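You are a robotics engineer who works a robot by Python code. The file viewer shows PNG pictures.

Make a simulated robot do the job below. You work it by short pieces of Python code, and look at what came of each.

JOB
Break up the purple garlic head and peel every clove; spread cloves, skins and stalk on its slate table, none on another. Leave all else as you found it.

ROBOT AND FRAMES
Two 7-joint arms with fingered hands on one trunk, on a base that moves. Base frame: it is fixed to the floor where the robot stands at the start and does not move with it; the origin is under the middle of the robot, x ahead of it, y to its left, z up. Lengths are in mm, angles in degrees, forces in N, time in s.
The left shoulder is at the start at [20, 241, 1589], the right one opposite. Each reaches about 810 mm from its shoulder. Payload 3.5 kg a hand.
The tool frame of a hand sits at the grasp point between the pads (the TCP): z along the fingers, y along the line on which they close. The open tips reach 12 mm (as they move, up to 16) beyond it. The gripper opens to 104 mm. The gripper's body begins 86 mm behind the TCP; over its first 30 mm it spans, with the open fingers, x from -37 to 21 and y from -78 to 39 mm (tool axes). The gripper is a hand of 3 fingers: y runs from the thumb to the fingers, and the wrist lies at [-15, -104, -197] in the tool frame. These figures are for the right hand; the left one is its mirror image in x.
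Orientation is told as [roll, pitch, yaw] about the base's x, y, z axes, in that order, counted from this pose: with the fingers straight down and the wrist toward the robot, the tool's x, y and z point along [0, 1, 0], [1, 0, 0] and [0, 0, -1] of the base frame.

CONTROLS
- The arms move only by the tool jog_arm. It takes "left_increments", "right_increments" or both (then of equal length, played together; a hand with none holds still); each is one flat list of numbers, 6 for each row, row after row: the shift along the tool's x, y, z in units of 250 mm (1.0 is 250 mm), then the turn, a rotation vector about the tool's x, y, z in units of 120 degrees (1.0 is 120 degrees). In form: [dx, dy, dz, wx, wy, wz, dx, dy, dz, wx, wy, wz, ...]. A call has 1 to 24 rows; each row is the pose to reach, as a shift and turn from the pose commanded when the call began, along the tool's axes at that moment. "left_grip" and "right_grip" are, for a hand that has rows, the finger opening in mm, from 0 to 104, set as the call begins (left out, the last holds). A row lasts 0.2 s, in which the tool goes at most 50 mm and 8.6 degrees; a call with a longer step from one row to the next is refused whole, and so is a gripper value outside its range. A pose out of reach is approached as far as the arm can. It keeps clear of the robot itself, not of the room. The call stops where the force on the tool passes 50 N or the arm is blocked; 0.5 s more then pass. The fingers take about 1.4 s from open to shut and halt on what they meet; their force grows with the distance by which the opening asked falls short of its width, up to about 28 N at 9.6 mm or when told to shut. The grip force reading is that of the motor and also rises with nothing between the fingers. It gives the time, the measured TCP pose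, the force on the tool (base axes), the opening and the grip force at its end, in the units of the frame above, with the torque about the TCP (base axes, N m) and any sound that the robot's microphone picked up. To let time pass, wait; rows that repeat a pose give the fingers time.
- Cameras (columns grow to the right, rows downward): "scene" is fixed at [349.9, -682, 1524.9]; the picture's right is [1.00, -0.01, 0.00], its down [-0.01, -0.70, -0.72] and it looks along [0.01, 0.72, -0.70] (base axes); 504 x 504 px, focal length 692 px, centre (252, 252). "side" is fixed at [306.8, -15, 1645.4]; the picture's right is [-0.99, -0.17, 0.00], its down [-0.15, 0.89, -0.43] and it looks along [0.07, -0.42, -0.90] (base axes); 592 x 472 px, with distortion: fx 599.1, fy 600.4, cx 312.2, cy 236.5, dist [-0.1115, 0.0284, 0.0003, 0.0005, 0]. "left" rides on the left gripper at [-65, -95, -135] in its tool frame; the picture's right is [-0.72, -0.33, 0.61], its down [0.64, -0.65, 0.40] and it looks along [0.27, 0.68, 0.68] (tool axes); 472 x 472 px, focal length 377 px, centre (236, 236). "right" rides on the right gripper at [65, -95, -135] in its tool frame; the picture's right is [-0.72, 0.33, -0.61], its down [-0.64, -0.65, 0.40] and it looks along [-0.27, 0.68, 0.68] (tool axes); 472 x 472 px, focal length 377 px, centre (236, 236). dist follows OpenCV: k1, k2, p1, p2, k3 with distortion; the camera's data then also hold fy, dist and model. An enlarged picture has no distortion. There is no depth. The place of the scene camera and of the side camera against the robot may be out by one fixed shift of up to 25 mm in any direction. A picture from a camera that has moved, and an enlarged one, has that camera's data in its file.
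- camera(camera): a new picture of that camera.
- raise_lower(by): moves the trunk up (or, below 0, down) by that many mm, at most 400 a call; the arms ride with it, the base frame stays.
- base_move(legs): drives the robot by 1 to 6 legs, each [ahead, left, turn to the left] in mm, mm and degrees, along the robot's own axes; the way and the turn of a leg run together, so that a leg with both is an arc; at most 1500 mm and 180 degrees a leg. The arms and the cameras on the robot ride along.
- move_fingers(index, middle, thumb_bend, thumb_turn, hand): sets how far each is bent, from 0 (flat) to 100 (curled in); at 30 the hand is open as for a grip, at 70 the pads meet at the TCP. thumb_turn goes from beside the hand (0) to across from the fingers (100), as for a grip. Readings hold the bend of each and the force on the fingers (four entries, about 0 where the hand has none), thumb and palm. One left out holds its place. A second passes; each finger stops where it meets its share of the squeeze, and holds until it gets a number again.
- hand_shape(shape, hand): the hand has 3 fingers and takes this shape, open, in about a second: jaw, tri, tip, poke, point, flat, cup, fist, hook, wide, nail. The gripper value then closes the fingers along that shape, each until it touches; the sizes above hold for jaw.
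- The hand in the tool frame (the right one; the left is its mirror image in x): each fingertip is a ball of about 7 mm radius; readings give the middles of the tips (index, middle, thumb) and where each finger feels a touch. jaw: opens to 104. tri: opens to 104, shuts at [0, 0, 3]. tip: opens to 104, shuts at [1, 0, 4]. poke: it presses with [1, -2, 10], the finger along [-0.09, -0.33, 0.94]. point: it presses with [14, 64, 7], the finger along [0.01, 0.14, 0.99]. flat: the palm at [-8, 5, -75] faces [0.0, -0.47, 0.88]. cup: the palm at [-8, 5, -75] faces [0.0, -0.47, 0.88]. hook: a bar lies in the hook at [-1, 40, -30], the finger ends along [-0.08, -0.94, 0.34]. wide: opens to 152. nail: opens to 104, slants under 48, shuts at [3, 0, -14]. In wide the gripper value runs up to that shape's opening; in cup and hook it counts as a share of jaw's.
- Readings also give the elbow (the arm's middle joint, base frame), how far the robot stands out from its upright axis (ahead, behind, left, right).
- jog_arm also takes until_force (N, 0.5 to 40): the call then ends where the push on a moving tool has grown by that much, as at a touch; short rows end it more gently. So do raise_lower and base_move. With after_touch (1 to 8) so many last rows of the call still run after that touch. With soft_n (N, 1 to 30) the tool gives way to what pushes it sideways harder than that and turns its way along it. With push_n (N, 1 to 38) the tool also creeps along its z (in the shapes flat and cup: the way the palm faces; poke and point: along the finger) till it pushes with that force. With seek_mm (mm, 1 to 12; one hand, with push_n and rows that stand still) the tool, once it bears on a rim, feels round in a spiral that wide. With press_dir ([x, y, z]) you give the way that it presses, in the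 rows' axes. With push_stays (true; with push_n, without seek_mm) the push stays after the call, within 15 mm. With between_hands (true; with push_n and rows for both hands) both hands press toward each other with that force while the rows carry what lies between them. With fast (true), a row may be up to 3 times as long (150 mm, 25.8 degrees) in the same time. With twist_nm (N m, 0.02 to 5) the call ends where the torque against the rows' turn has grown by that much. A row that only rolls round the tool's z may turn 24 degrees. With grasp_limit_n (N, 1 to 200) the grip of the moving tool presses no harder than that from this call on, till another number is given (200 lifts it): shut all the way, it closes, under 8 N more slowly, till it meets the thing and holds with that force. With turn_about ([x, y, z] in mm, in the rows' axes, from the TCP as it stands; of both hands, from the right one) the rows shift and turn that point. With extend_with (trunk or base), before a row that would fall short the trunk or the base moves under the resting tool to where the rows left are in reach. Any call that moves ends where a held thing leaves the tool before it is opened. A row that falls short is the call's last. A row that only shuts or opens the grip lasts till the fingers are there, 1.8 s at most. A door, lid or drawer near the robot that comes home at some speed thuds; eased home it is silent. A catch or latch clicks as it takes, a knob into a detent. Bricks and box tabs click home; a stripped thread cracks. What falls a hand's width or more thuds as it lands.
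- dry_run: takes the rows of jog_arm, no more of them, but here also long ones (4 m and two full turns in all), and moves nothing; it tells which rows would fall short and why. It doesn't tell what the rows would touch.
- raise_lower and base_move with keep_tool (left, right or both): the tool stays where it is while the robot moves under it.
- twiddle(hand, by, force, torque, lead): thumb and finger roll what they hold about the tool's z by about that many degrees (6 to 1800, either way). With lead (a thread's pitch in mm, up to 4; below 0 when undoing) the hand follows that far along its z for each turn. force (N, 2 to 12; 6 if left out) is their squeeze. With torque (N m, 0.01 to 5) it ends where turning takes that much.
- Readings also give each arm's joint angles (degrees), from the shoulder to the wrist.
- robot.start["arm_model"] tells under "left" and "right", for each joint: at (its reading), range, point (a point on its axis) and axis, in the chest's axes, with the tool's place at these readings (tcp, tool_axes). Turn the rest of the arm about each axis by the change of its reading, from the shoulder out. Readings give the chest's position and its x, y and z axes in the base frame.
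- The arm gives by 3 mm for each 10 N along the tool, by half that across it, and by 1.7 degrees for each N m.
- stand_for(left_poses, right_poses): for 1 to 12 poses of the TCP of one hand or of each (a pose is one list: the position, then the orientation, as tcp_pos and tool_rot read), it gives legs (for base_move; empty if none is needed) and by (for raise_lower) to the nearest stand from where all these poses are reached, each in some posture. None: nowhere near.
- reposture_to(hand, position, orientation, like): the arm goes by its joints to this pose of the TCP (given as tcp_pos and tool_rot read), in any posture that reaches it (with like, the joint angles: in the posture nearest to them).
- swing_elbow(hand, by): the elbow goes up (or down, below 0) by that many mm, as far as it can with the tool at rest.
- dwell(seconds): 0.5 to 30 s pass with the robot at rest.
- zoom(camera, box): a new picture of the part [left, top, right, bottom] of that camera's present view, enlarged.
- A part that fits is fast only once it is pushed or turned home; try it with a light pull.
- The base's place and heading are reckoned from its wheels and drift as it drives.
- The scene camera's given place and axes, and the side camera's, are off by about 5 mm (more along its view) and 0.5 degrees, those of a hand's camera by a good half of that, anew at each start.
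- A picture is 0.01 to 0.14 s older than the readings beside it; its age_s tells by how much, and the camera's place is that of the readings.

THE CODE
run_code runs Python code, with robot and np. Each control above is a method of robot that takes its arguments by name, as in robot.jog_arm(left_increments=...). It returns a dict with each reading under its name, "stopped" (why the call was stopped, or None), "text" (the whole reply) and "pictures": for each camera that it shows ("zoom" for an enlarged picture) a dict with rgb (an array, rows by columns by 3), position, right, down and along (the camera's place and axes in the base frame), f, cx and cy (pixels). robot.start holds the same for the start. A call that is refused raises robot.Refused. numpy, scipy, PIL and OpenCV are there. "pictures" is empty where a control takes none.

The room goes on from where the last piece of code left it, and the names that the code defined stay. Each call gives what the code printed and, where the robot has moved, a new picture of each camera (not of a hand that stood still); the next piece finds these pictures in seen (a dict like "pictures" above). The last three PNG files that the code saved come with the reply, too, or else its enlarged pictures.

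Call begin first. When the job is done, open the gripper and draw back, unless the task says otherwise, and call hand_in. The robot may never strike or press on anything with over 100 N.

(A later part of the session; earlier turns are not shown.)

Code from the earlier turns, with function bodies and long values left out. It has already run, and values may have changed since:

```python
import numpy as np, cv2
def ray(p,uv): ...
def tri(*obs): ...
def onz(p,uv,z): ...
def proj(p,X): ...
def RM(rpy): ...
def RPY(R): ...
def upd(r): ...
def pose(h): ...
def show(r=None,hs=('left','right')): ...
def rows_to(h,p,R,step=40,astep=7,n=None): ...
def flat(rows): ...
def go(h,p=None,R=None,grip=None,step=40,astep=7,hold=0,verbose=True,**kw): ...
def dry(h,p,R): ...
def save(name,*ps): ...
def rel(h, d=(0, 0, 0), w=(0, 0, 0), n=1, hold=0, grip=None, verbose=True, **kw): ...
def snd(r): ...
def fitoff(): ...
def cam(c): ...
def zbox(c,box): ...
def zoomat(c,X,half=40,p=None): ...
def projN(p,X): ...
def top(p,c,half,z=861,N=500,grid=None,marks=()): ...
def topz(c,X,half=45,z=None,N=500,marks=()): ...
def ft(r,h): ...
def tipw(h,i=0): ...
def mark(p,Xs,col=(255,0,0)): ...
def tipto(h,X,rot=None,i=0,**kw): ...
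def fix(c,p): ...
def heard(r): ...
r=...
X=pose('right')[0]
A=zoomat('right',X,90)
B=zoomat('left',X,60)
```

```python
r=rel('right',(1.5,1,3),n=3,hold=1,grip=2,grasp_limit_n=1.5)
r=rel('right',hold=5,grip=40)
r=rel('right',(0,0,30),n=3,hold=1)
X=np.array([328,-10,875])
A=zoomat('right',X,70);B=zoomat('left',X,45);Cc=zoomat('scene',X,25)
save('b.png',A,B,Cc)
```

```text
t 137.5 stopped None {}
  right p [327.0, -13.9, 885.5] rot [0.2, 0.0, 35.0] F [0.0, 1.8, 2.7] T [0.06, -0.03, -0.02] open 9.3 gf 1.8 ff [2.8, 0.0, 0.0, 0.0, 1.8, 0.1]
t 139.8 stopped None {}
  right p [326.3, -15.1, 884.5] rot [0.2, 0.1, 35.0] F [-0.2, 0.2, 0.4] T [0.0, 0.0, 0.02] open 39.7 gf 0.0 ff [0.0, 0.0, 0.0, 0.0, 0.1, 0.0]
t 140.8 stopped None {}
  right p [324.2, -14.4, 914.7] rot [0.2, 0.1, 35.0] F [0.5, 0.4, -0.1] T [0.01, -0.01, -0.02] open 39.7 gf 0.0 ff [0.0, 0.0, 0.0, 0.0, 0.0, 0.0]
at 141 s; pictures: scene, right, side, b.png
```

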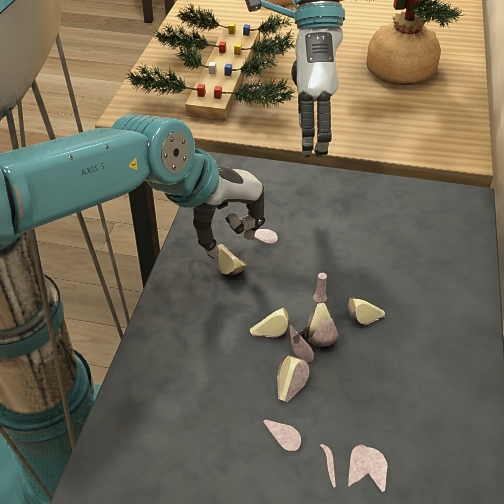

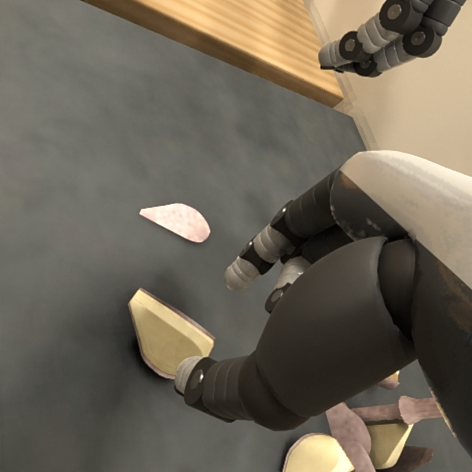

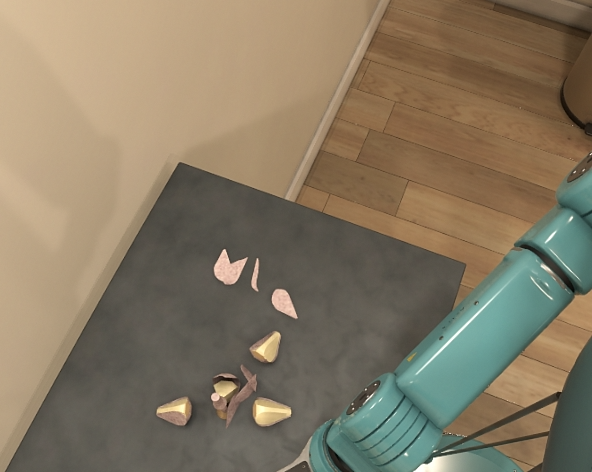

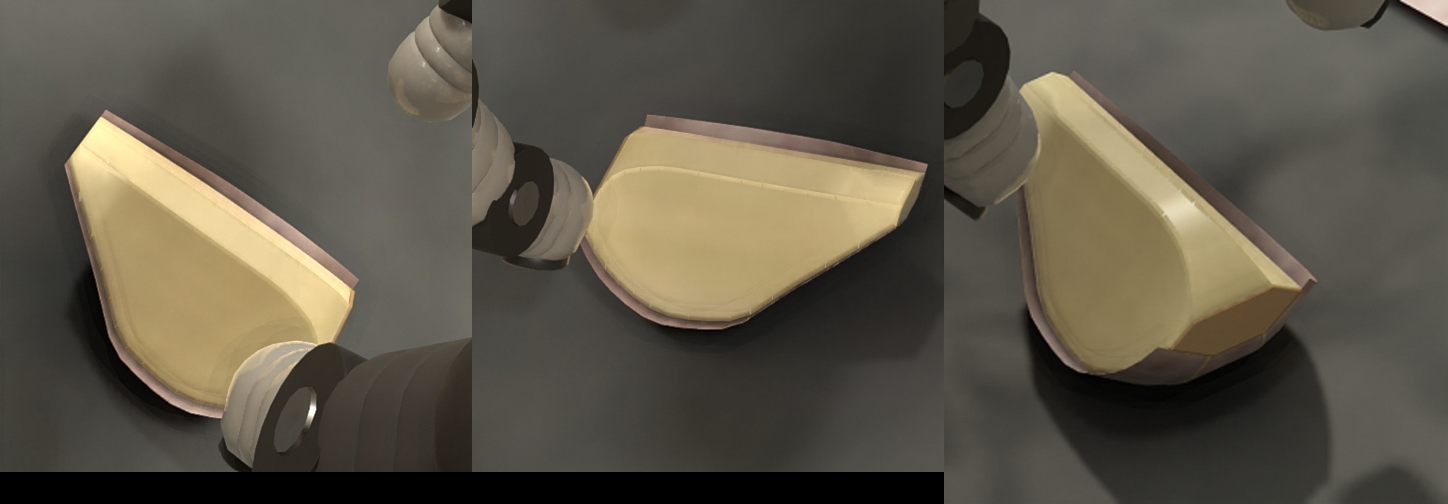

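```python
print('tip',tri((A,(104,118)),(B,(921-472,173))),tri((A,(80,160)),(B,(900-472,203))))
print('foot',tri((A,(352,291)),(B,(643-472,127))))
Cc=zoomat('scene',X,25)
print('tip',tri((Cc,(1058-944,73)),(A,(104,118))),'foot',tri((Cc,(1298-944,290)),(A,(352,291))),tri((Cc,(1172-944,350)),(B,(600-472,195))))
```

```text
tip (array([305.2,  14.2, 886.8]), array([1.6, 1.6])) (array([306.3,   9.7, 877.4]), array([0.5, 0.5]))
foot (array([327.9, -22.5, 893.5]), array([2.8, 2.8]))
tip (array([308.7,  14.3, 885. ]), array([1.1, 1.1])) foot (array([340.5, -24.3, 882.4]), array([1.3, 1.3])) (array([330.4, -30.1, 878.1]), array([5.3, 5.3]))
at 141 s; pictures: 325_zoom.png
```

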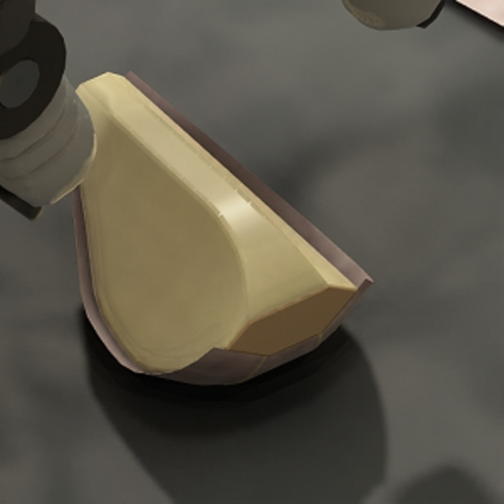

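```python
r=go('right',[310,8,912],[0,0,36],grip=4,hold=5,grasp_limit_n=8);ft(r,'right')
r=go('right',[310,8,876],[0,0,36],step=2.5,until_force=2.5);ft(r,'right');snd(r)
X=np.array([318,-2,872])
A=zoomat('right',X,70);B=zoomat('left',X,45);Cc=zoomat('scene',X,25)
save('b.png',A,B,Cc)
```

```text
t 142.4 stopped None {}
  right p [311.0, 8.2, 913.6] rot [-0.5, 0.0, 36.0] F [-0.5, -0.7, -0.3] T [0.01, 0.0, -0.01] open 6.6 gf 0.0 ff [0.0, 0.0, 0.0, 0.0, 0.0, 0.1]
   tips [[1.2, 6.1, 3.6], [-9.2, -3.0, -48.1], [-0.5, -10.7, 2.5]] touch None
t 145.9 stopped None {}
  right p [310.1, 7.5, 874.9] rot [0.2, 0.1, 35.9] F [-0.2, -0.2, 1.9] T [0.01, 0.02, 0.0] open 4.7 gf 0.0 ff [0.5, 0.0, 0.0, 0.0, 0.7, 0.0]
   tips [[1.7, 9.4, 3.7], [-9.3, -2.2, -47.1], [0.4, -11.1, 3.1]] touch [[-1.0, 3.9, 7.0], None, [-1.9, -3.9, 6.2]]
at 146 s; pictures: scene, right, side, b.png
```

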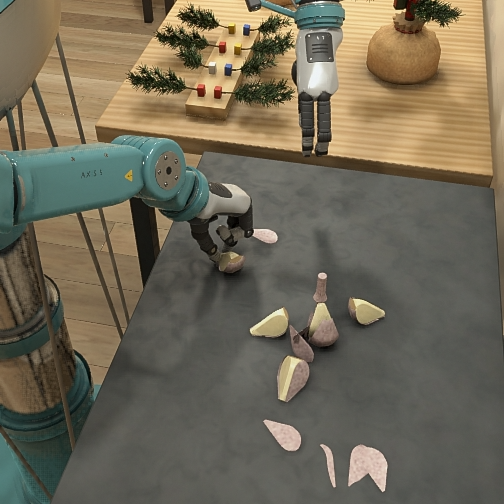

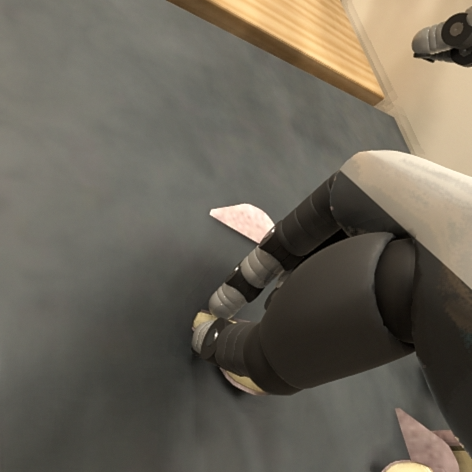

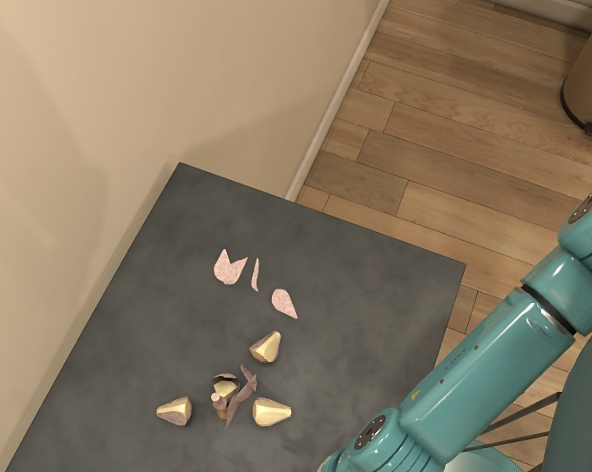

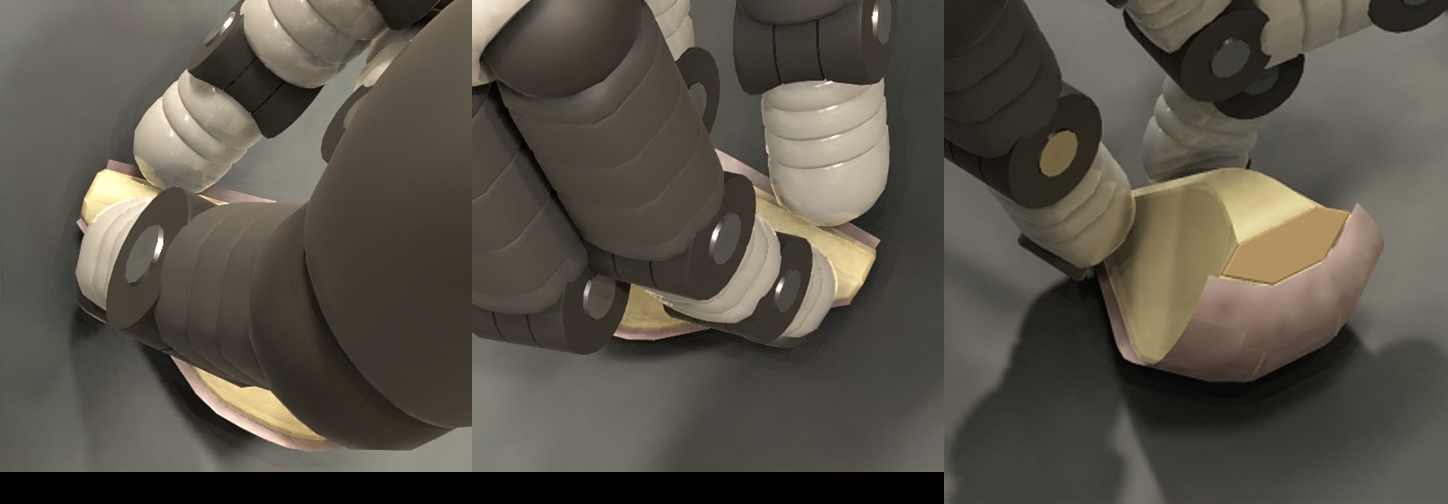

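```python
for i in range(4):
    r=rel('right',(0,0,-1.0),n=1,hold=2,grip=0,grasp_limit_n=3+i);ft(r,'right')
    if heard(r) or r['stopped'] or r['right_wrist_force'][2]>8:break
A=zoomat('right',X,70);B=zoomat('left',X,45);Cc=zoomat('scene',X,25)
save('b.png',A,B,Cc)
```

```text
t 146.9 stopped None {}
  right p [309.9, 7.6, 874.6] rot [0.2, 0.1, 35.9] F [-0.6, -0.3, 1.9] T [-0.01, 0.02, 0.0] open 1.6 gf 3.4 ff [2.5, 0.0, 0.0, 0.1, 3.9, 0.0]
   tips [[1.4, 8.2, 3.4], [-9.1, -3.1, -52.1], [-0.2, -8.7, 3.5]] touch [[-0.8, 2.8, 5.9], None, [-2.2, -4.8, 5.7]]
t 147.6 stopped None {}
  right p [310.2, 8.0, 874.5] rot [0.2, 0.0, 35.9] F [-1.9, -0.8, 5.8] T [-0.02, -0.03, 0.0] open 0.0 gf 4.5 ff [5.1, 0.0, 0.0, 0.0, 4.9, 0.0]
   tips [[0.7, 6.6, 4.3], [-9.2, -2.4, -54.0], [-0.2, -8.7, 3.5]] touch [[0.4, 2.9, 7.4], None, [-1.7, -4.0, 5.7]]
t 148.3 stopped None {}
  right p [311.0, 8.6, 875.1] rot [0.2, 0.0, 35.9] F [-0.6, -0.2, 6.0] T [0.04, 0.0, -0.03] open 0.0 gf 5.4 ff [5.5, 0.1, 0.0, 0.0, 5.2, 0.2]
   tips [[0.7, 6.6, 3.4], [-9.1, -3.0, -55.9], [-0.2, -8.7, 3.5]] touch [[1.1, 1.8, 5.7], None, [-2.2, -3.9, 4.7]]
t 149.0 stopped None {}
  right p [310.2, 8.3, 874.8] rot [0.1, 0.0, 36.0] F [-0.8, 0.0, 6.5] T [0.0, -0.01, -0.01] open 1.4 gf 6.1 ff [6.6, 0.0, 0.0, 0.0, 8.0, 0.0]
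   tips [[0.7, 6.6, 3.4], [-9.9, -2.1, -57.8], [0.7, -8.6, 3.0]] touch [[-0.1, 3.1, 5.3], None, [-2.7, -4.4, 4.7]]
at 149 s; pictures: scene, side, b.png
```

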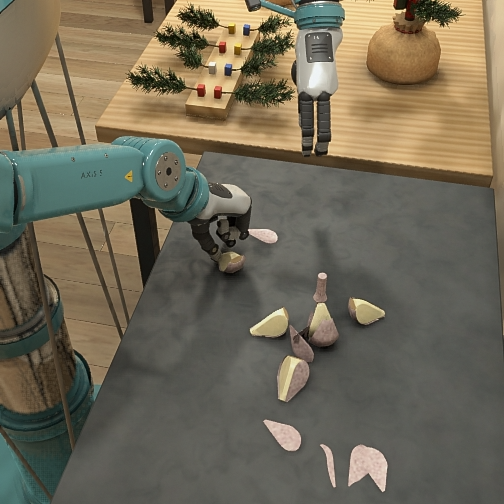

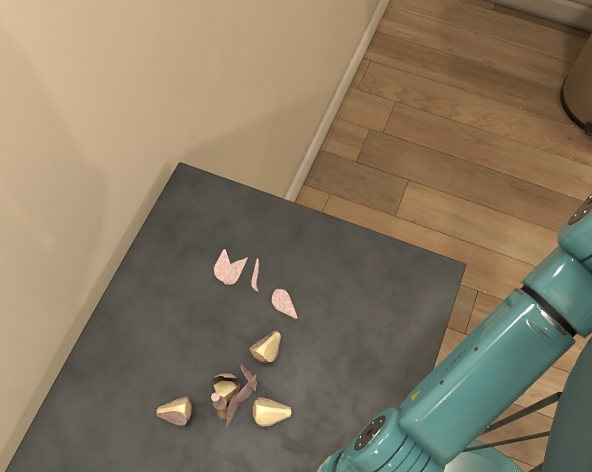

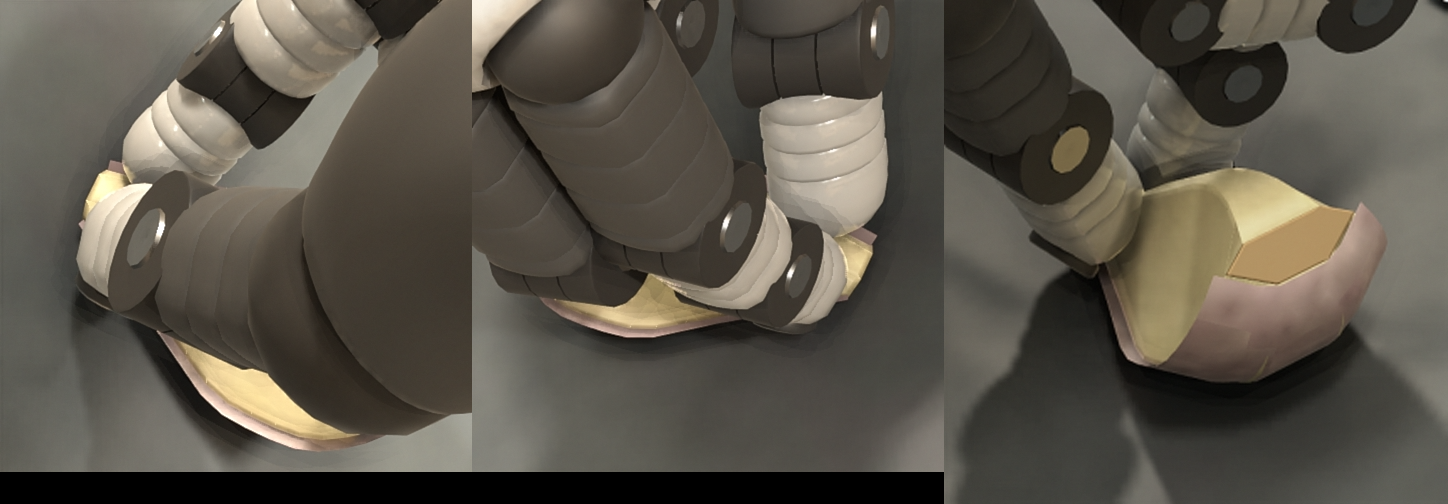

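```python
r=rel('right',(0,0,4),n=3,hold=1,grip=0,grasp_limit_n=1.5)
r=rel('right',(0,0,1),hold=4,grip=25)
r=rel('right',(0,0,40),n=4,hold=1)
r=upd(robot.hand_shape(shape='jaw',hand='right'))
r=go('right',[330,-45,925],[0,0,36],grip=62,hold=4)
X=np.array([318,-2,872])
A=zoomat('right',X,60);B=zoomat('left',X,40);Cc=zoomat('scene',X,25)
save('b.png',A,B,Cc)
```

```text
t 150.3 stopped None {}
  right p [311.3, 7.0, 874.4] rot [0.2, 0.1, 35.9] F [0.2, -0.7, 0.7] T [-0.01, -0.02, -0.01] open 2.1 gf 1.2 ff [1.7, 0.1, 0.0, 0.0, 2.0, 0.1]
t 151.7 stopped None {}
  right p [310.7, 6.4, 874.6] rot [0.2, 0.1, 35.9] F [0.5, 0.8, 0.3] T [-0.04, 0.01, 0.0] open 23.7 gf 0.0 ff [0.0, 0.1, 0.0, 0.1, 0.0, 0.1]
t 153.0 stopped None {}
  right p [310.0, 7.4, 915.4] rot [0.2, 0.1, 35.9] F [-0.3, 0.1, -0.5] T [-0.01, 0.02, -0.03] open 24.3 gf 0.0 ff [0.1, 0.0, 0.0, 0.0, 0.1, 0.0]
t 155.6 stopped None {}
  right p [331.0, -45.7, 928.2] rot [0.2, 0.1, 35.9] F [-0.1, -0.7, 0.5] T [-0.02, 0.01, -0.04] open 64.2 gf 0.0 ff [0.1, 0.1, 0.1, 0.0, 0.0, 0.0]
at 156 s; pictures: scene, right, side, b.png
```

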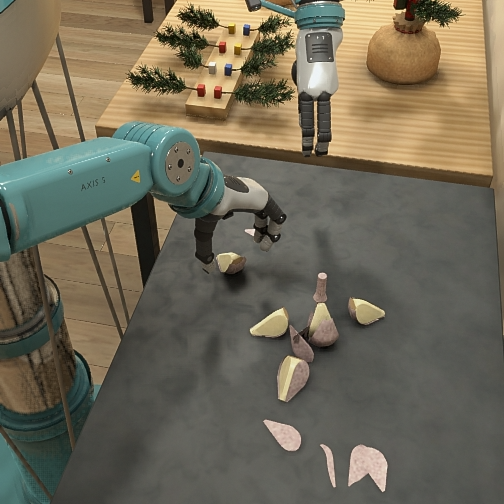

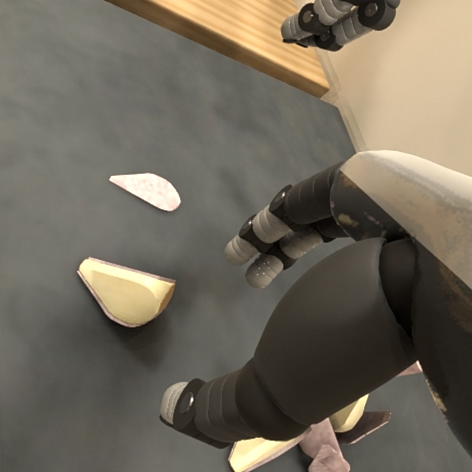

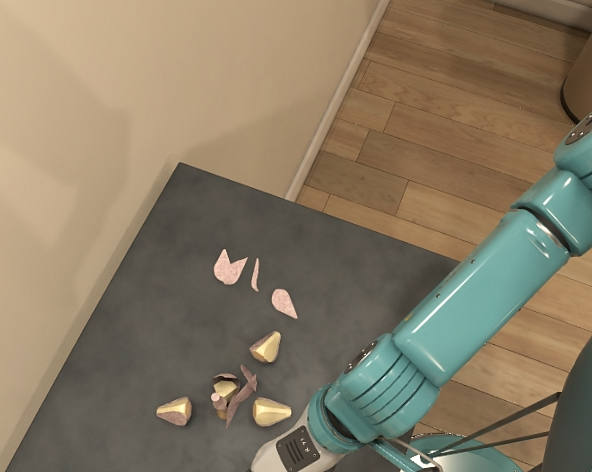

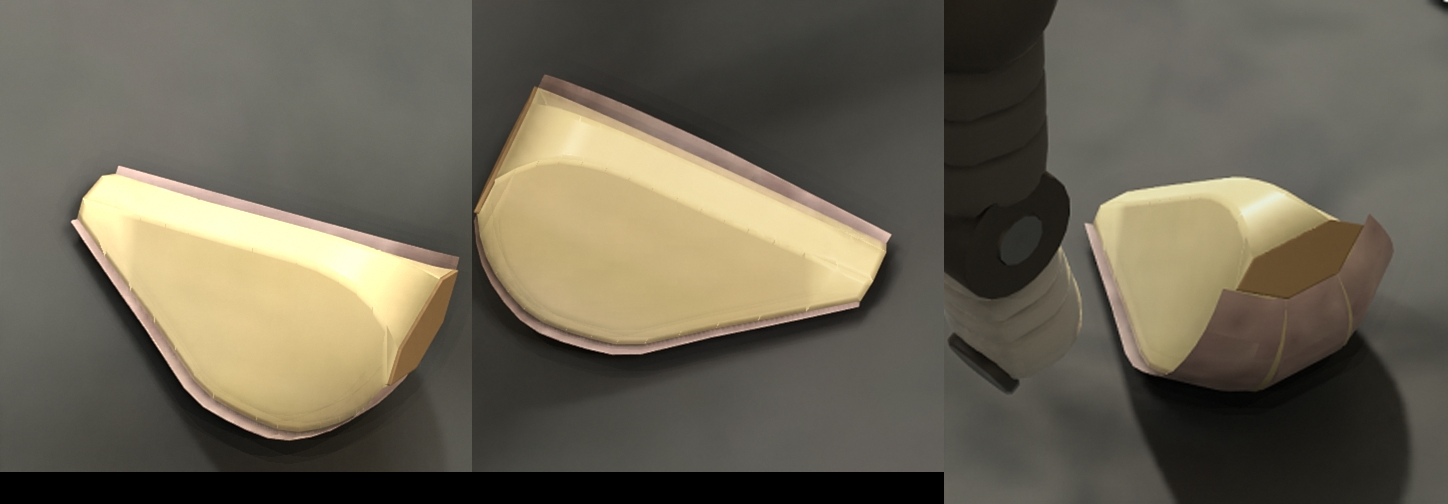

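```python
tn=tri((A,(72,221)),(Cc,(143,224)),(B,(891-472,234)));tf=tri((A,(119,167)),(B,(859-472,305)))
ff=tri((A,(458,258)),(Cc,(1370-944,216)));fn=tri((B,(73,75)),(Cc,(281,290)))
for x in (tn,tf,ff,fn):print(x)
tipc=(tn[0]+tf[0])/2;footc=(ff[0]+fn[0])/2;ax=tipc-footc
print(tipc,footc,np.degrees(np.arctan2(ax[1],ax[0])),np.linalg.norm(ax))
save('b.png',top(A,[318,-2],35,871),top(B,[318,-2],35,871),top(Cc,[318,-2],35,871))
```

```text
(array([301. ,   9.2, 864.9]), array([1.8, 1.6, 0.3]))
(array([309.3,  14.6, 863.3]), array([0.4, 0.4]))
(array([339.5, -15.9, 891.1]), array([1.3, 1.3]))
(array([321.5, -27.7, 890.9]), array([0.2, 0.2]))
[305.2  11.9 864.1] [330.5 -21.8 891. ] 126.97530356970917 50.05007647586512
at 156 s; pictures: b.png
```

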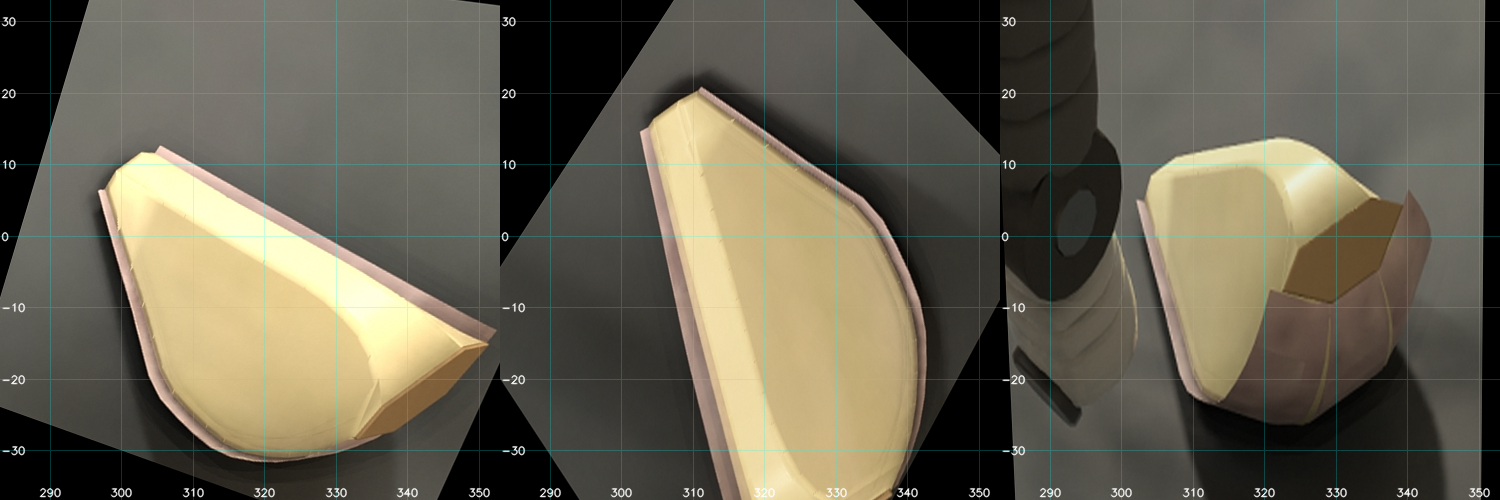

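```python
r=go('right',[324.5,-13,915],[0,12,33],grip=50,hold=3)
r=go('right',[324.5,-13,880.5],[0,12,33],step=5,hold=1,until_force=3)
r=rel('right',hold=6,grip=15,grasp_limit_n=3);ft(r,'right')
X=np.array([322,-10,874])
A=zoomat('right',X,75);B=zoomat('left',X,45);Cc=zoomat('scene',X,28)
save('b.png',A,B,Cc)
```

```text
t 156.9 stopped None {}
  right p [323.7, -11.7, 913.0] rot [-0.2, 11.6, 33.3] F [-0.4, 0.2, -0.6] T [0.03, 0.02, 0.01] open 50.2 gf 0.0 ff [0.0, 0.0, 0.0, 0.1, 0.0, 0.0]
t 158.7 stopped None {}
  right p [324.5, -13.6, 880.6] rot [0.1, 12.0, 32.9] F [-0.1, -0.1, -0.2] T [0.0, -0.03, 0.02] open 50.2 gf 0.0 ff [0.1, 0.0, 0.0, 0.0, 0.0, 0.1]
t 160.9 stopped None {}
  right p [324.6, -13.4, 881.0] rot [0.1, 12.0, 32.9] F [0.1, 0.7, -0.1] T [0.02, 0.0, -0.03] open 16.4 gf 2.8 ff [1.7, 1.7, 0.1, 0.1, 3.2, 0.1]
   tips [[5.6, 14.0, 4.3], [-10.7, 14.9, 5.7], [-0.5, -20.2, 2.8]] touch [[4.2, 9.7, 7.3], [-7.4, 11.2, 4.1], [-2.5, -14.7, 4.3]]
at 161 s; pictures: scene, right, side, b.png
```

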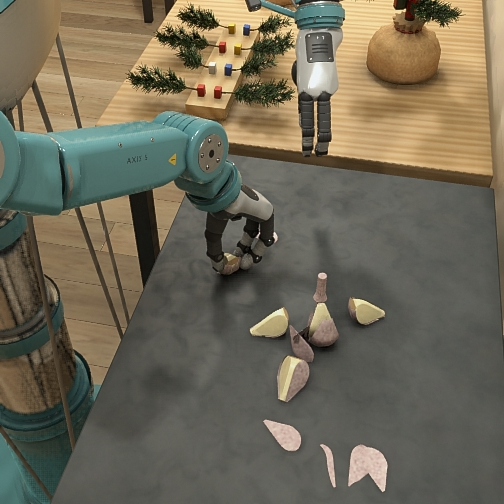

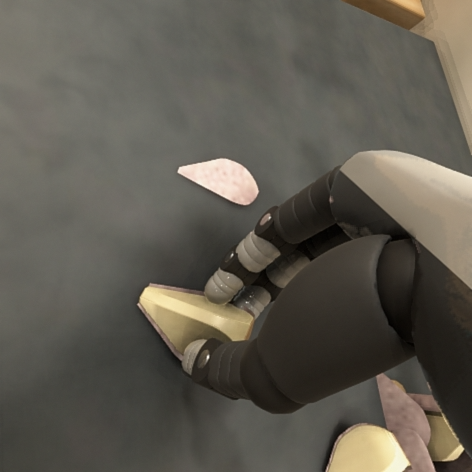

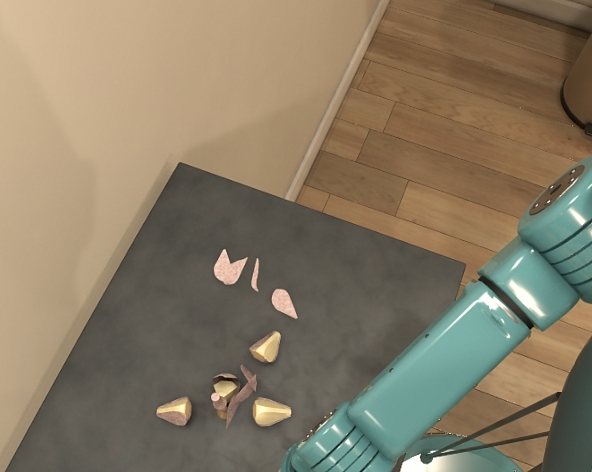

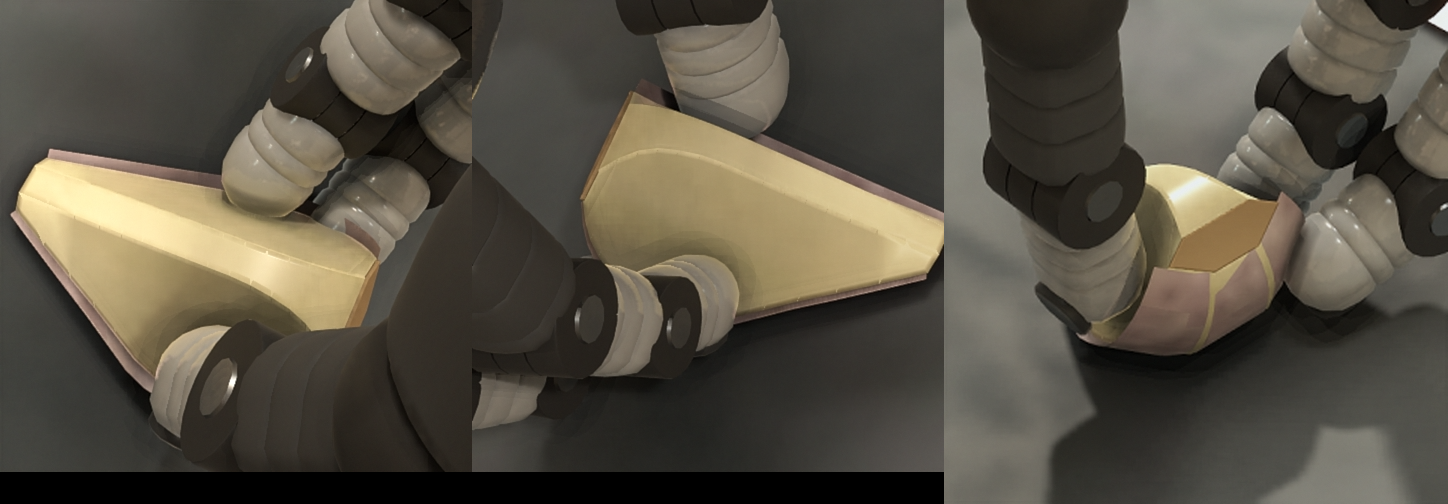

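```python
for f in (5,7,9,12):
    r=rel('right',hold=3,grip=11,grasp_limit_n=f);ft(r,'right')
    if heard(r) or r['stopped'] or r['right_opening']<12:break
A=zoomat('right',X,75);B=zoomat('left',X,45);Cc=zoomat('scene',X,28)
save('b.png',A,B,Cc)
```

```text
t 161.9 stopped None {}
  right p [324.5, -13.6, 880.8] rot [0.1, 12.0, 32.9] F [0.1, -0.2, -0.1] T [0.0, 0.03, 0.02] open 17.6 gf 3.5 ff [1.9, 1.9, 0.0, 0.0, 3.8, 0.0]
   tips [[5.6, 14.0, 4.3], [-10.7, 14.9, 5.7], [1.9, -18.9, 3.0]] touch [[3.8, 9.6, 7.6], [-7.5, 12.0, 4.8], [-0.4, -13.3, 4.3]]
t 162.8 stopped None {}
  right p [324.5, -13.3, 881.0] rot [0.1, 12.0, 32.9] F [-0.5, 0.5, 0.6] T [0.03, 0.03, -0.03] open 16.0 gf 4.6 ff [3.1, 2.6, 0.0, 0.0, 4.9, 0.0]
   tips [[6.7, 12.6, 4.1], [-11.0, 14.7, 3.7], [-0.5, -19.0, 2.7]] touch [[4.0, 10.3, 7.2], [-6.9, 10.4, 2.9], [-1.0, -13.5, 3.4]]
t 163.7 stopped None {}
  right p [324.6, -13.4, 881.1] rot [0.1, 12.0, 32.9] F [-0.2, 0.5, 0.4] T [0.01, 0.01, -0.05] open 15.7 gf 6.0 ff [3.6, 2.4, 0.1, 0.0, 5.6, 0.0]
   tips [[6.7, 12.6, 4.1], [-11.0, 14.7, 3.7], [-0.5, -19.0, 2.7]] touch [[4.1, 9.8, 7.8], [-6.5, 10.6, 3.0], [-1.6, -13.2, 4.1]]
t 164.6 stopped None {}
  right p [324.4, -13.3, 881.1] rot [0.1, 12.0, 32.9] F [-0.1, 0.6, 1.9] T [0.01, 0.02, 0.0] open 15.8 gf 8.4 ff [5.3, 3.1, 0.0, 0.0, 7.5, 0.0]
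   tips [[6.7, 12.6, 4.1], [-11.0, 14.7, 3.7], [1.5, -18.5, 2.9]] touch [[2.5, 10.9, 7.7], [-7.8, 10.9, 3.6], [-1.0, -12.6, 3.0]]
at 165 s; pictures: scene, side, b.png
```

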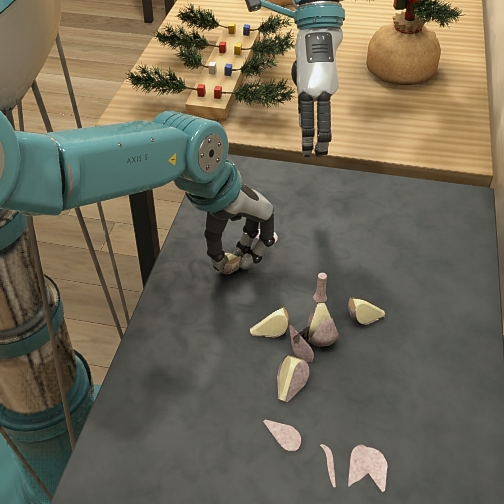

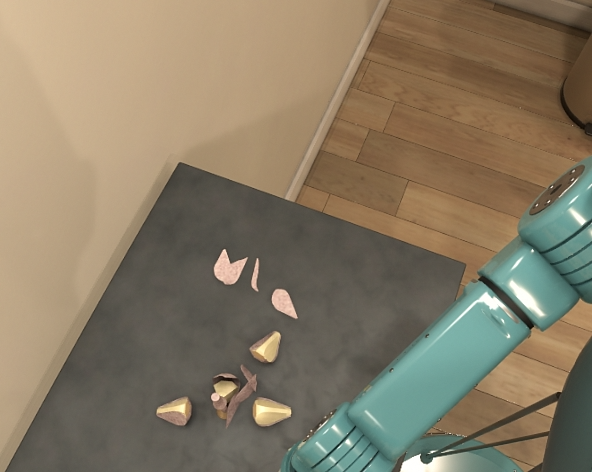

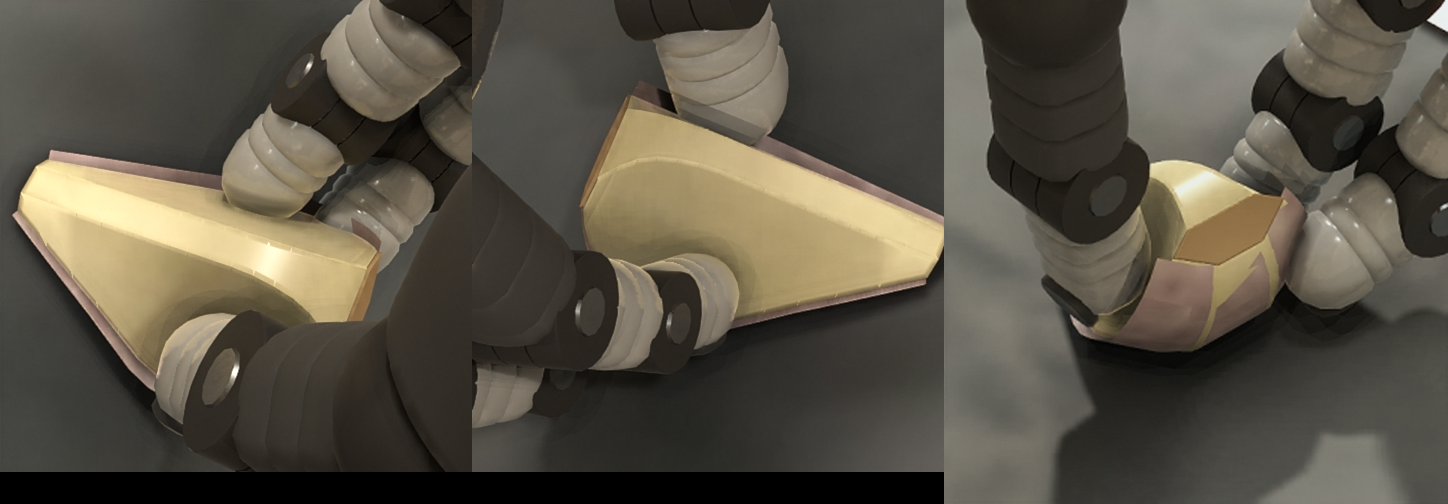

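```python
for g,f in ((7,11),(7,14),(3,17)):
    r=rel('right',hold=3,grip=g,grasp_limit_n=f);ft(r,'right')
    if heard(r) or r['stopped'] or r['right_opening']<10:break
A=zoomat('right',X,75);B=zoomat('left',X,45);Cc=zoomat('scene',X,28)
save('b.png',A,B,Cc)
```

```text
t 165.6 stopped None {}
  right p [324.4, -13.3, 881.1] rot [0.1, 12.0, 32.9] F [0.4, 1.0, 1.4] T [0.02, 0.04, -0.02] open 15.7 gf 7.6 ff [5.4, 3.3, 0.1, 0.1, 7.7, 0.0]
   tips [[6.7, 12.6, 4.1], [-11.0, 14.7, 3.7], [0.3, -17.8, 3.3]] touch [[2.0, 11.5, 8.3], [-8.2, 10.7, 2.5], [-1.1, -13.1, 3.8]]
t 166.5 stopped None {}
  right p [324.5, -13.6, 880.8] rot [0.1, 12.0, 32.9] F [1.1, -0.3, 0.4] T [0.01, 0.02, 0.02] open 17.0 gf 10.2 ff [5.6, 4.1, 0.1, 0.0, 9.4, 0.0]
   tips [[6.7, 12.6, 4.1], [-11.0, 14.7, 3.7], [-1.2, -18.1, 1.9]] touch [[3.8, 10.3, 8.7], [-6.7, 10.8, 2.9], [-1.8, -12.7, 4.1]]
t 167.5 stopped None {}
  right p [324.5, -13.5, 881.0] rot [0.1, 12.0, 32.9] F [-0.2, -0.4, 0.4] T [-0.01, 0.01, -0.03] open 16.0 gf 11.3 ff [6.5, 4.0, 0.1, 0.0, 9.9, 0.0]
   tips [[6.7, 12.6, 4.1], [-11.0, 14.7, 3.7], [0.0, -16.4, 3.4]] touch [[4.1, 11.2, 7.9], [-6.6, 10.6, 2.6], [-1.5, -11.4, 4.2]]
at 168 s; pictures: scene, side, b.png
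```

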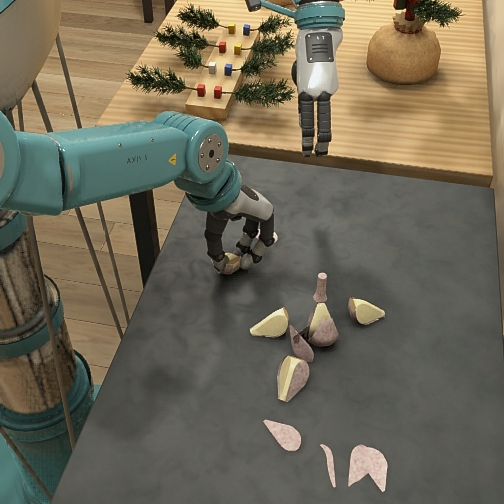

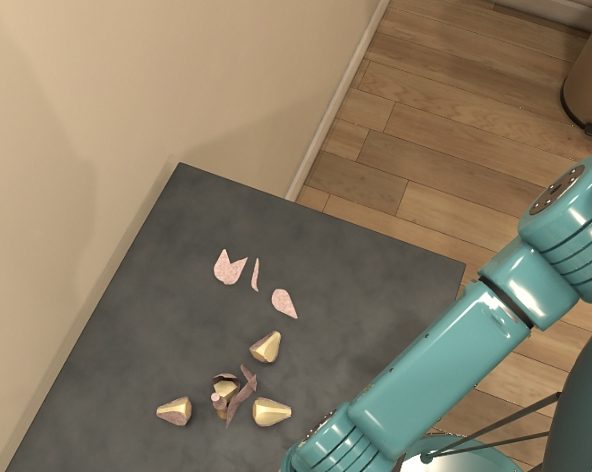

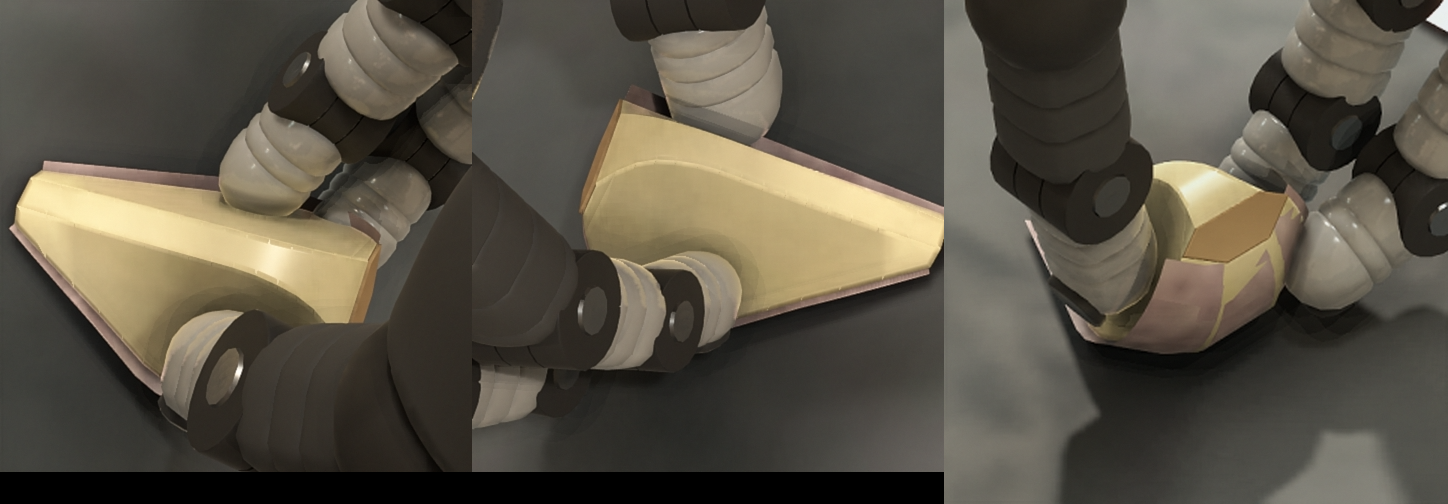

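```python
r=rel('right',hold=3,grip=9,grasp_limit_n=4)
r=rel('right',(0,0,6),n=3)
r=go('right',[305,-20,887],[0,12,-2],step=6,astep=4);ft(r,'right');snd(r)
r=go('right',[305,-20,882],[0,12,-2],step=3,hold=1)
r=rel('right',hold=6,grip=55)
r=rel('right',(0,0,45),n=4)
r=go('right',[320,-120,960],[0,0,10],hold=1)
r=go('left',[330,70,940],[0,0,-30],hold=1)
X=np.array([305,-12,874])
A=zoomat('right',X,50);B=zoomat('left',X,50);Cc=zoomat('scene',X,28)
save('b.png',A,B,Cc)
```

```text
t 168.7 stopped None {}
  right p [324.6, -13.6, 881.0] rot [0.1, 12.0, 32.9] F [0.8, -0.1, 1.3] T [0.01, 0.01, -0.02] open 16.5 gf 3.4 ff [2.0, 1.7, 0.0, 0.1, 3.6, 0.1]
t 169.6 stopped None {}
  right p [325.1, -13.2, 886.7] rot [0.1, 12.0, 32.9] F [-0.3, 0.5, 0.6] T [-0.02, 0.0, 0.04] open 16.5 gf 2.5 ff [1.8, 1.5, 0.0, 0.0, 3.1, 0.0]
t 171.9 stopped None {}
  right p [303.0, -20.8, 886.8] rot [0.0, 12.0, -2.2] F [-0.6, 1.0, -0.7] T [0.0, -0.02, -0.01] open 14.5 gf 4.4 ff [2.1, 2.9, 0.0, 0.0, 3.6, 0.0]
   tips [[5.8, 12.9, 5.1], [-11.0, 14.7, 3.7], [0.3, -18.5, 3.4]] touch [[2.1, 10.5, 8.3], [-7.1, 11.1, 4.0], [-0.5, -13.7, 4.3]]
t 172.8 stopped None {}
  right p [307.1, -20.1, 881.6] rot [0.1, 12.0, -1.9] F [-0.2, -0.6, 1.4] T [0.0, 0.01, -0.03] open 14.5 gf 3.9 ff [3.0, 2.7, 0.1, 0.1, 4.1, 0.0]
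t 175.6 stopped None {}
  right p [306.8, -20.1, 881.2] rot [0.0, 12.0, -1.9] F [0.1, 0.2, 1.2] T [0.03, 0.0, 0.0] open 54.6 gf 0.0 ff [0.1, 0.0, 0.1, 0.0, 0.0, 0.0]
t 176.9 stopped None {}
  right p [305.8, -20.0, 925.6] rot [0.0, 12.0, -1.9] F [-0.4, 0.7, 0.1] T [0.0, 0.02, -0.01] open 54.6 gf 0.1 ff [0.0, 0.0, 0.0, 0.1, 0.1, 0.0]
t 178.3 stopped None {}
  right p [321.0, -118.9, 962.1] rot [0.0, 0.1, 10.3] F [0.2, -0.4, 0.3] T [0.01, -0.02, -0.01] open 54.6 gf 0.1 ff [0.1, 0.0, 0.0, 0.1, 0.0, 0.0]
t 180.6 stopped None {}
  left p [330.2, 71.2, 939.8] rot [0.1, 0.0, -30.0] F [-0.8, 0.5, -0.1] T [0.0, -0.01, -0.02] open 50.1 gf 0.0 ff [0.1, 0.1, 0.0, 0.0, 0.1, 0.0]
at 181 s; pictures: scene, right, left, side, b.png
```

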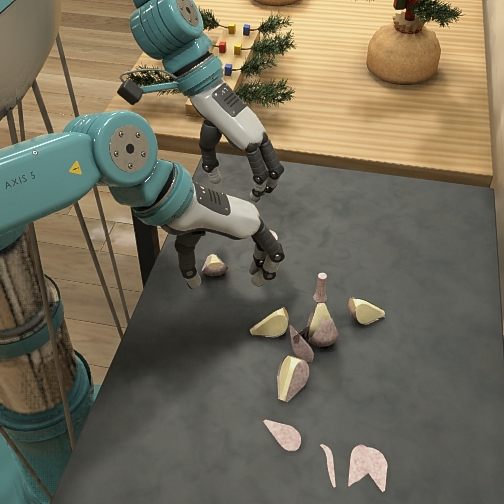

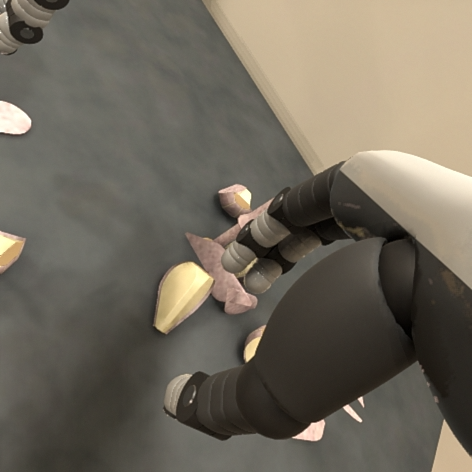

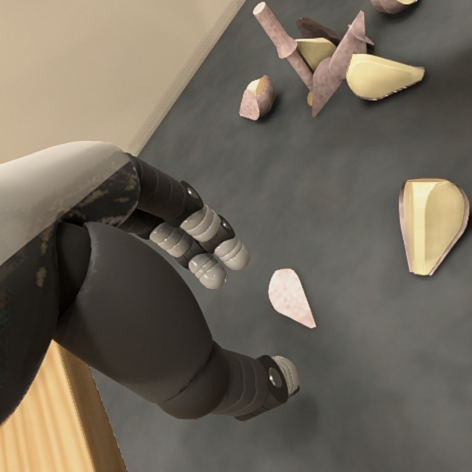

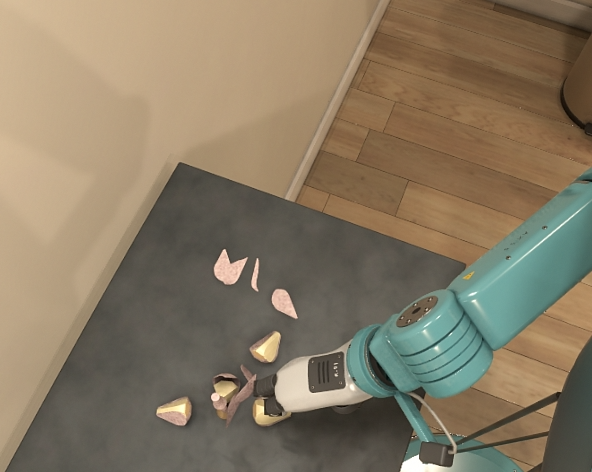

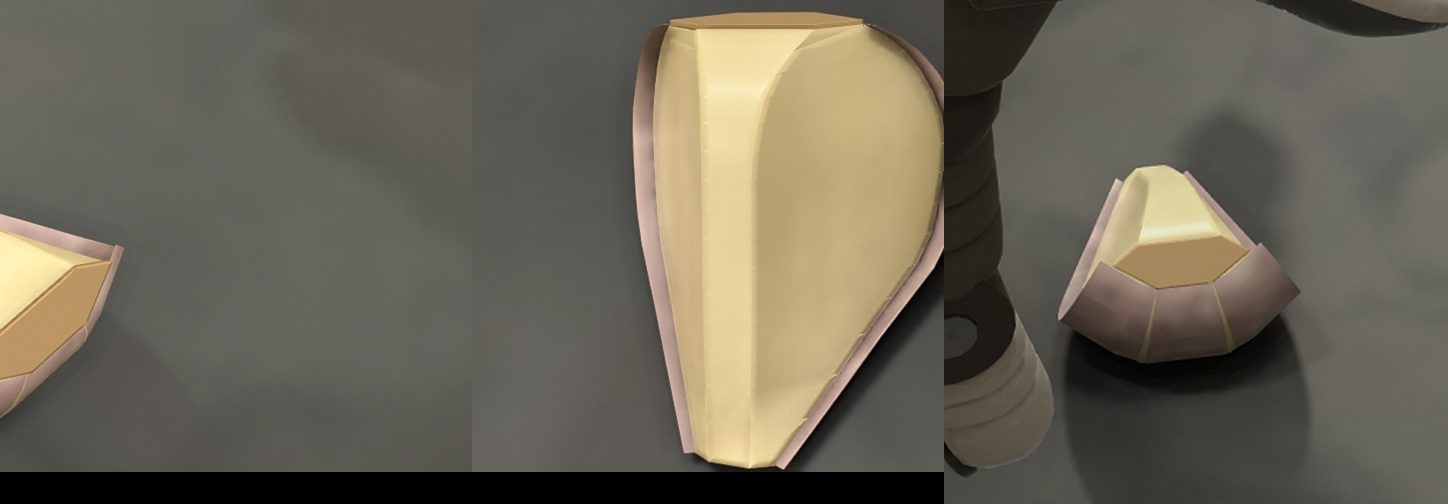

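```python
ff=tri((B,(194,26)),(Cc,(314,245)),(A,(123,247)));fn=tri((B,(394,26)),(Cc,(158,262)))
tf=tri((B,(214,452)),(Cc,(242,172)));tn=tri((B,(313,468)),(Cc,(172,179)))
for x in (tn,tf,ff,fn):print(x)
tipc=(tn[0]+tf[0])/2;footc=(ff[0]+fn[0])/2;ax=tipc-footc
print(tipc,footc,np.degrees(np.arctan2(ax[1],ax[0])),np.linalg.norm(ax))
print('widest',onz(Cc,(115,318),872),onz(Cc,(356,292),872))
dry('left',[305,-20,877],[-25,0,3])
dry('right',[305,-45,900],[50,0,3])
```

```text
(array([290.1,  10.3, 867.6]), array([1.1, 1.1]))
(array([300.7,  12. , 867.3]), array([1., 1.]))
(array([312.7, -28.4, 892.2]), array([1.3, 1.4, 0.6]))
(array([291.4, -32. , 892.8]), array([0.5, 0.5]))
[295.4  11.2 867.4] [302.  -30.2 892.5] 99.03385629416749 48.835311536116464
widest [284.2 -22.6 872. ] [319.4 -17.5 872. ]
every row is in reach
left fingertips at the last pose, as now bent (base frame): [[337.0, -26.0, 876.0], [337.0, -10.0, 869.0], [272.0, -23.0, 875.0]]
every row is in reach
right fingertips at the last pose, as now bent (base frame): [[339.0, -37.0, 901.0], [339.0, -48.0, 888.0], [269.0, -46.0, 897.0]]
at 181 s; pictures: scene, side
```

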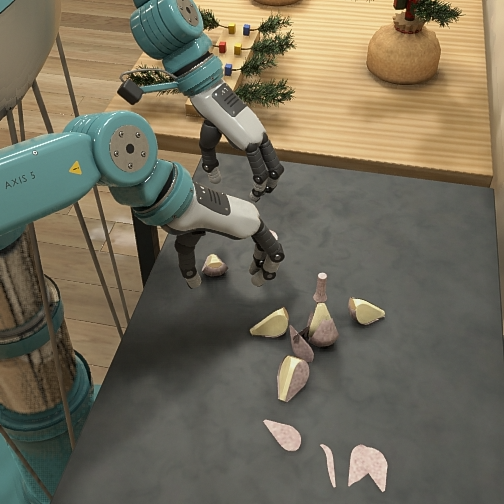

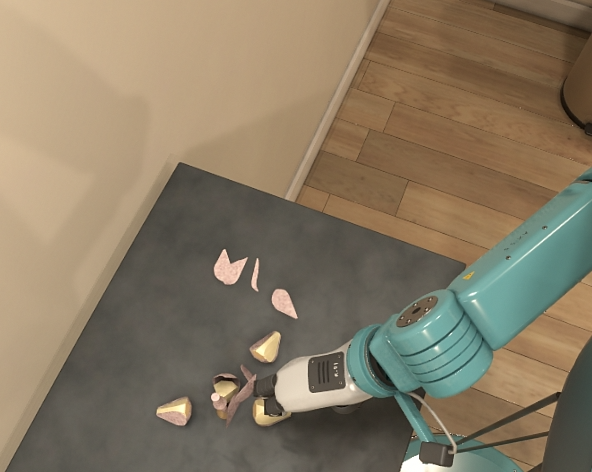

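```python
r=go('right',[320,-170,965],[0,0,10])
r=upd(robot.hand_shape(shape='poke',hand='right'))
Rl=RM([-41,0,9]);Pg=np.array([301.0,-23.8,880.9])
r=go('left',Pg-60*Rl[:,2]+[0,0,10],Rl,grip=52,hold=1)
r=go('left',Pg-15*Rl[:,2],Rl,step=12,hold=1)
r=go('left',Pg,Rl,step=4,hold=2,until_force=3)
X=np.array([300,-15,876])
B=zoomat('left',X,85);Cc=zoomat('scene',X,30)
save('b.png',B,Cc)
```

```text
t 181.5 stopped None {}
  right p [319.2, -171.0, 965.0] rot [0.0, 0.5, 9.7] F [-0.9, 0.3, -0.2] T [0.03, 0.01, 0.02] open 54.6 gf 0.1 ff [0.1, 0.1, 0.0, 0.0, 0.0, 0.0]
t 185.3 stopped None {}
  left p [294.8, 13.7, 936.2] rot [-41.2, 0.3, 9.2] F [-0.3, -0.8, -0.4] T [-0.04, 0.02, -0.03] open 51.5 gf 0.0 ff [0.0, 0.0, 0.1, 0.0, 0.0, 0.0]
t 186.7 stopped None {}
  left p [300.9, -13.5, 892.1] rot [-40.7, -0.4, 9.1] F [-0.6, 0.0, -0.3] T [0.02, 0.01, -0.04] open 51.5 gf 0.1 ff [0.0, 0.0, 0.0, 0.1, 0.0, 0.1]
t 188.1 stopped None {}
  left p [300.3, -22.8, 880.7] rot [-41.1, 0.2, 8.6] F [0.6, 0.4, -0.3] T [0.01, 0.02, -0.02] open 51.5 gf 0.1 ff [0.0, 0.0, 0.0, 0.0, 0.0, 0.0]
at 188 s; pictures: scene, right, left, side, b.png
```

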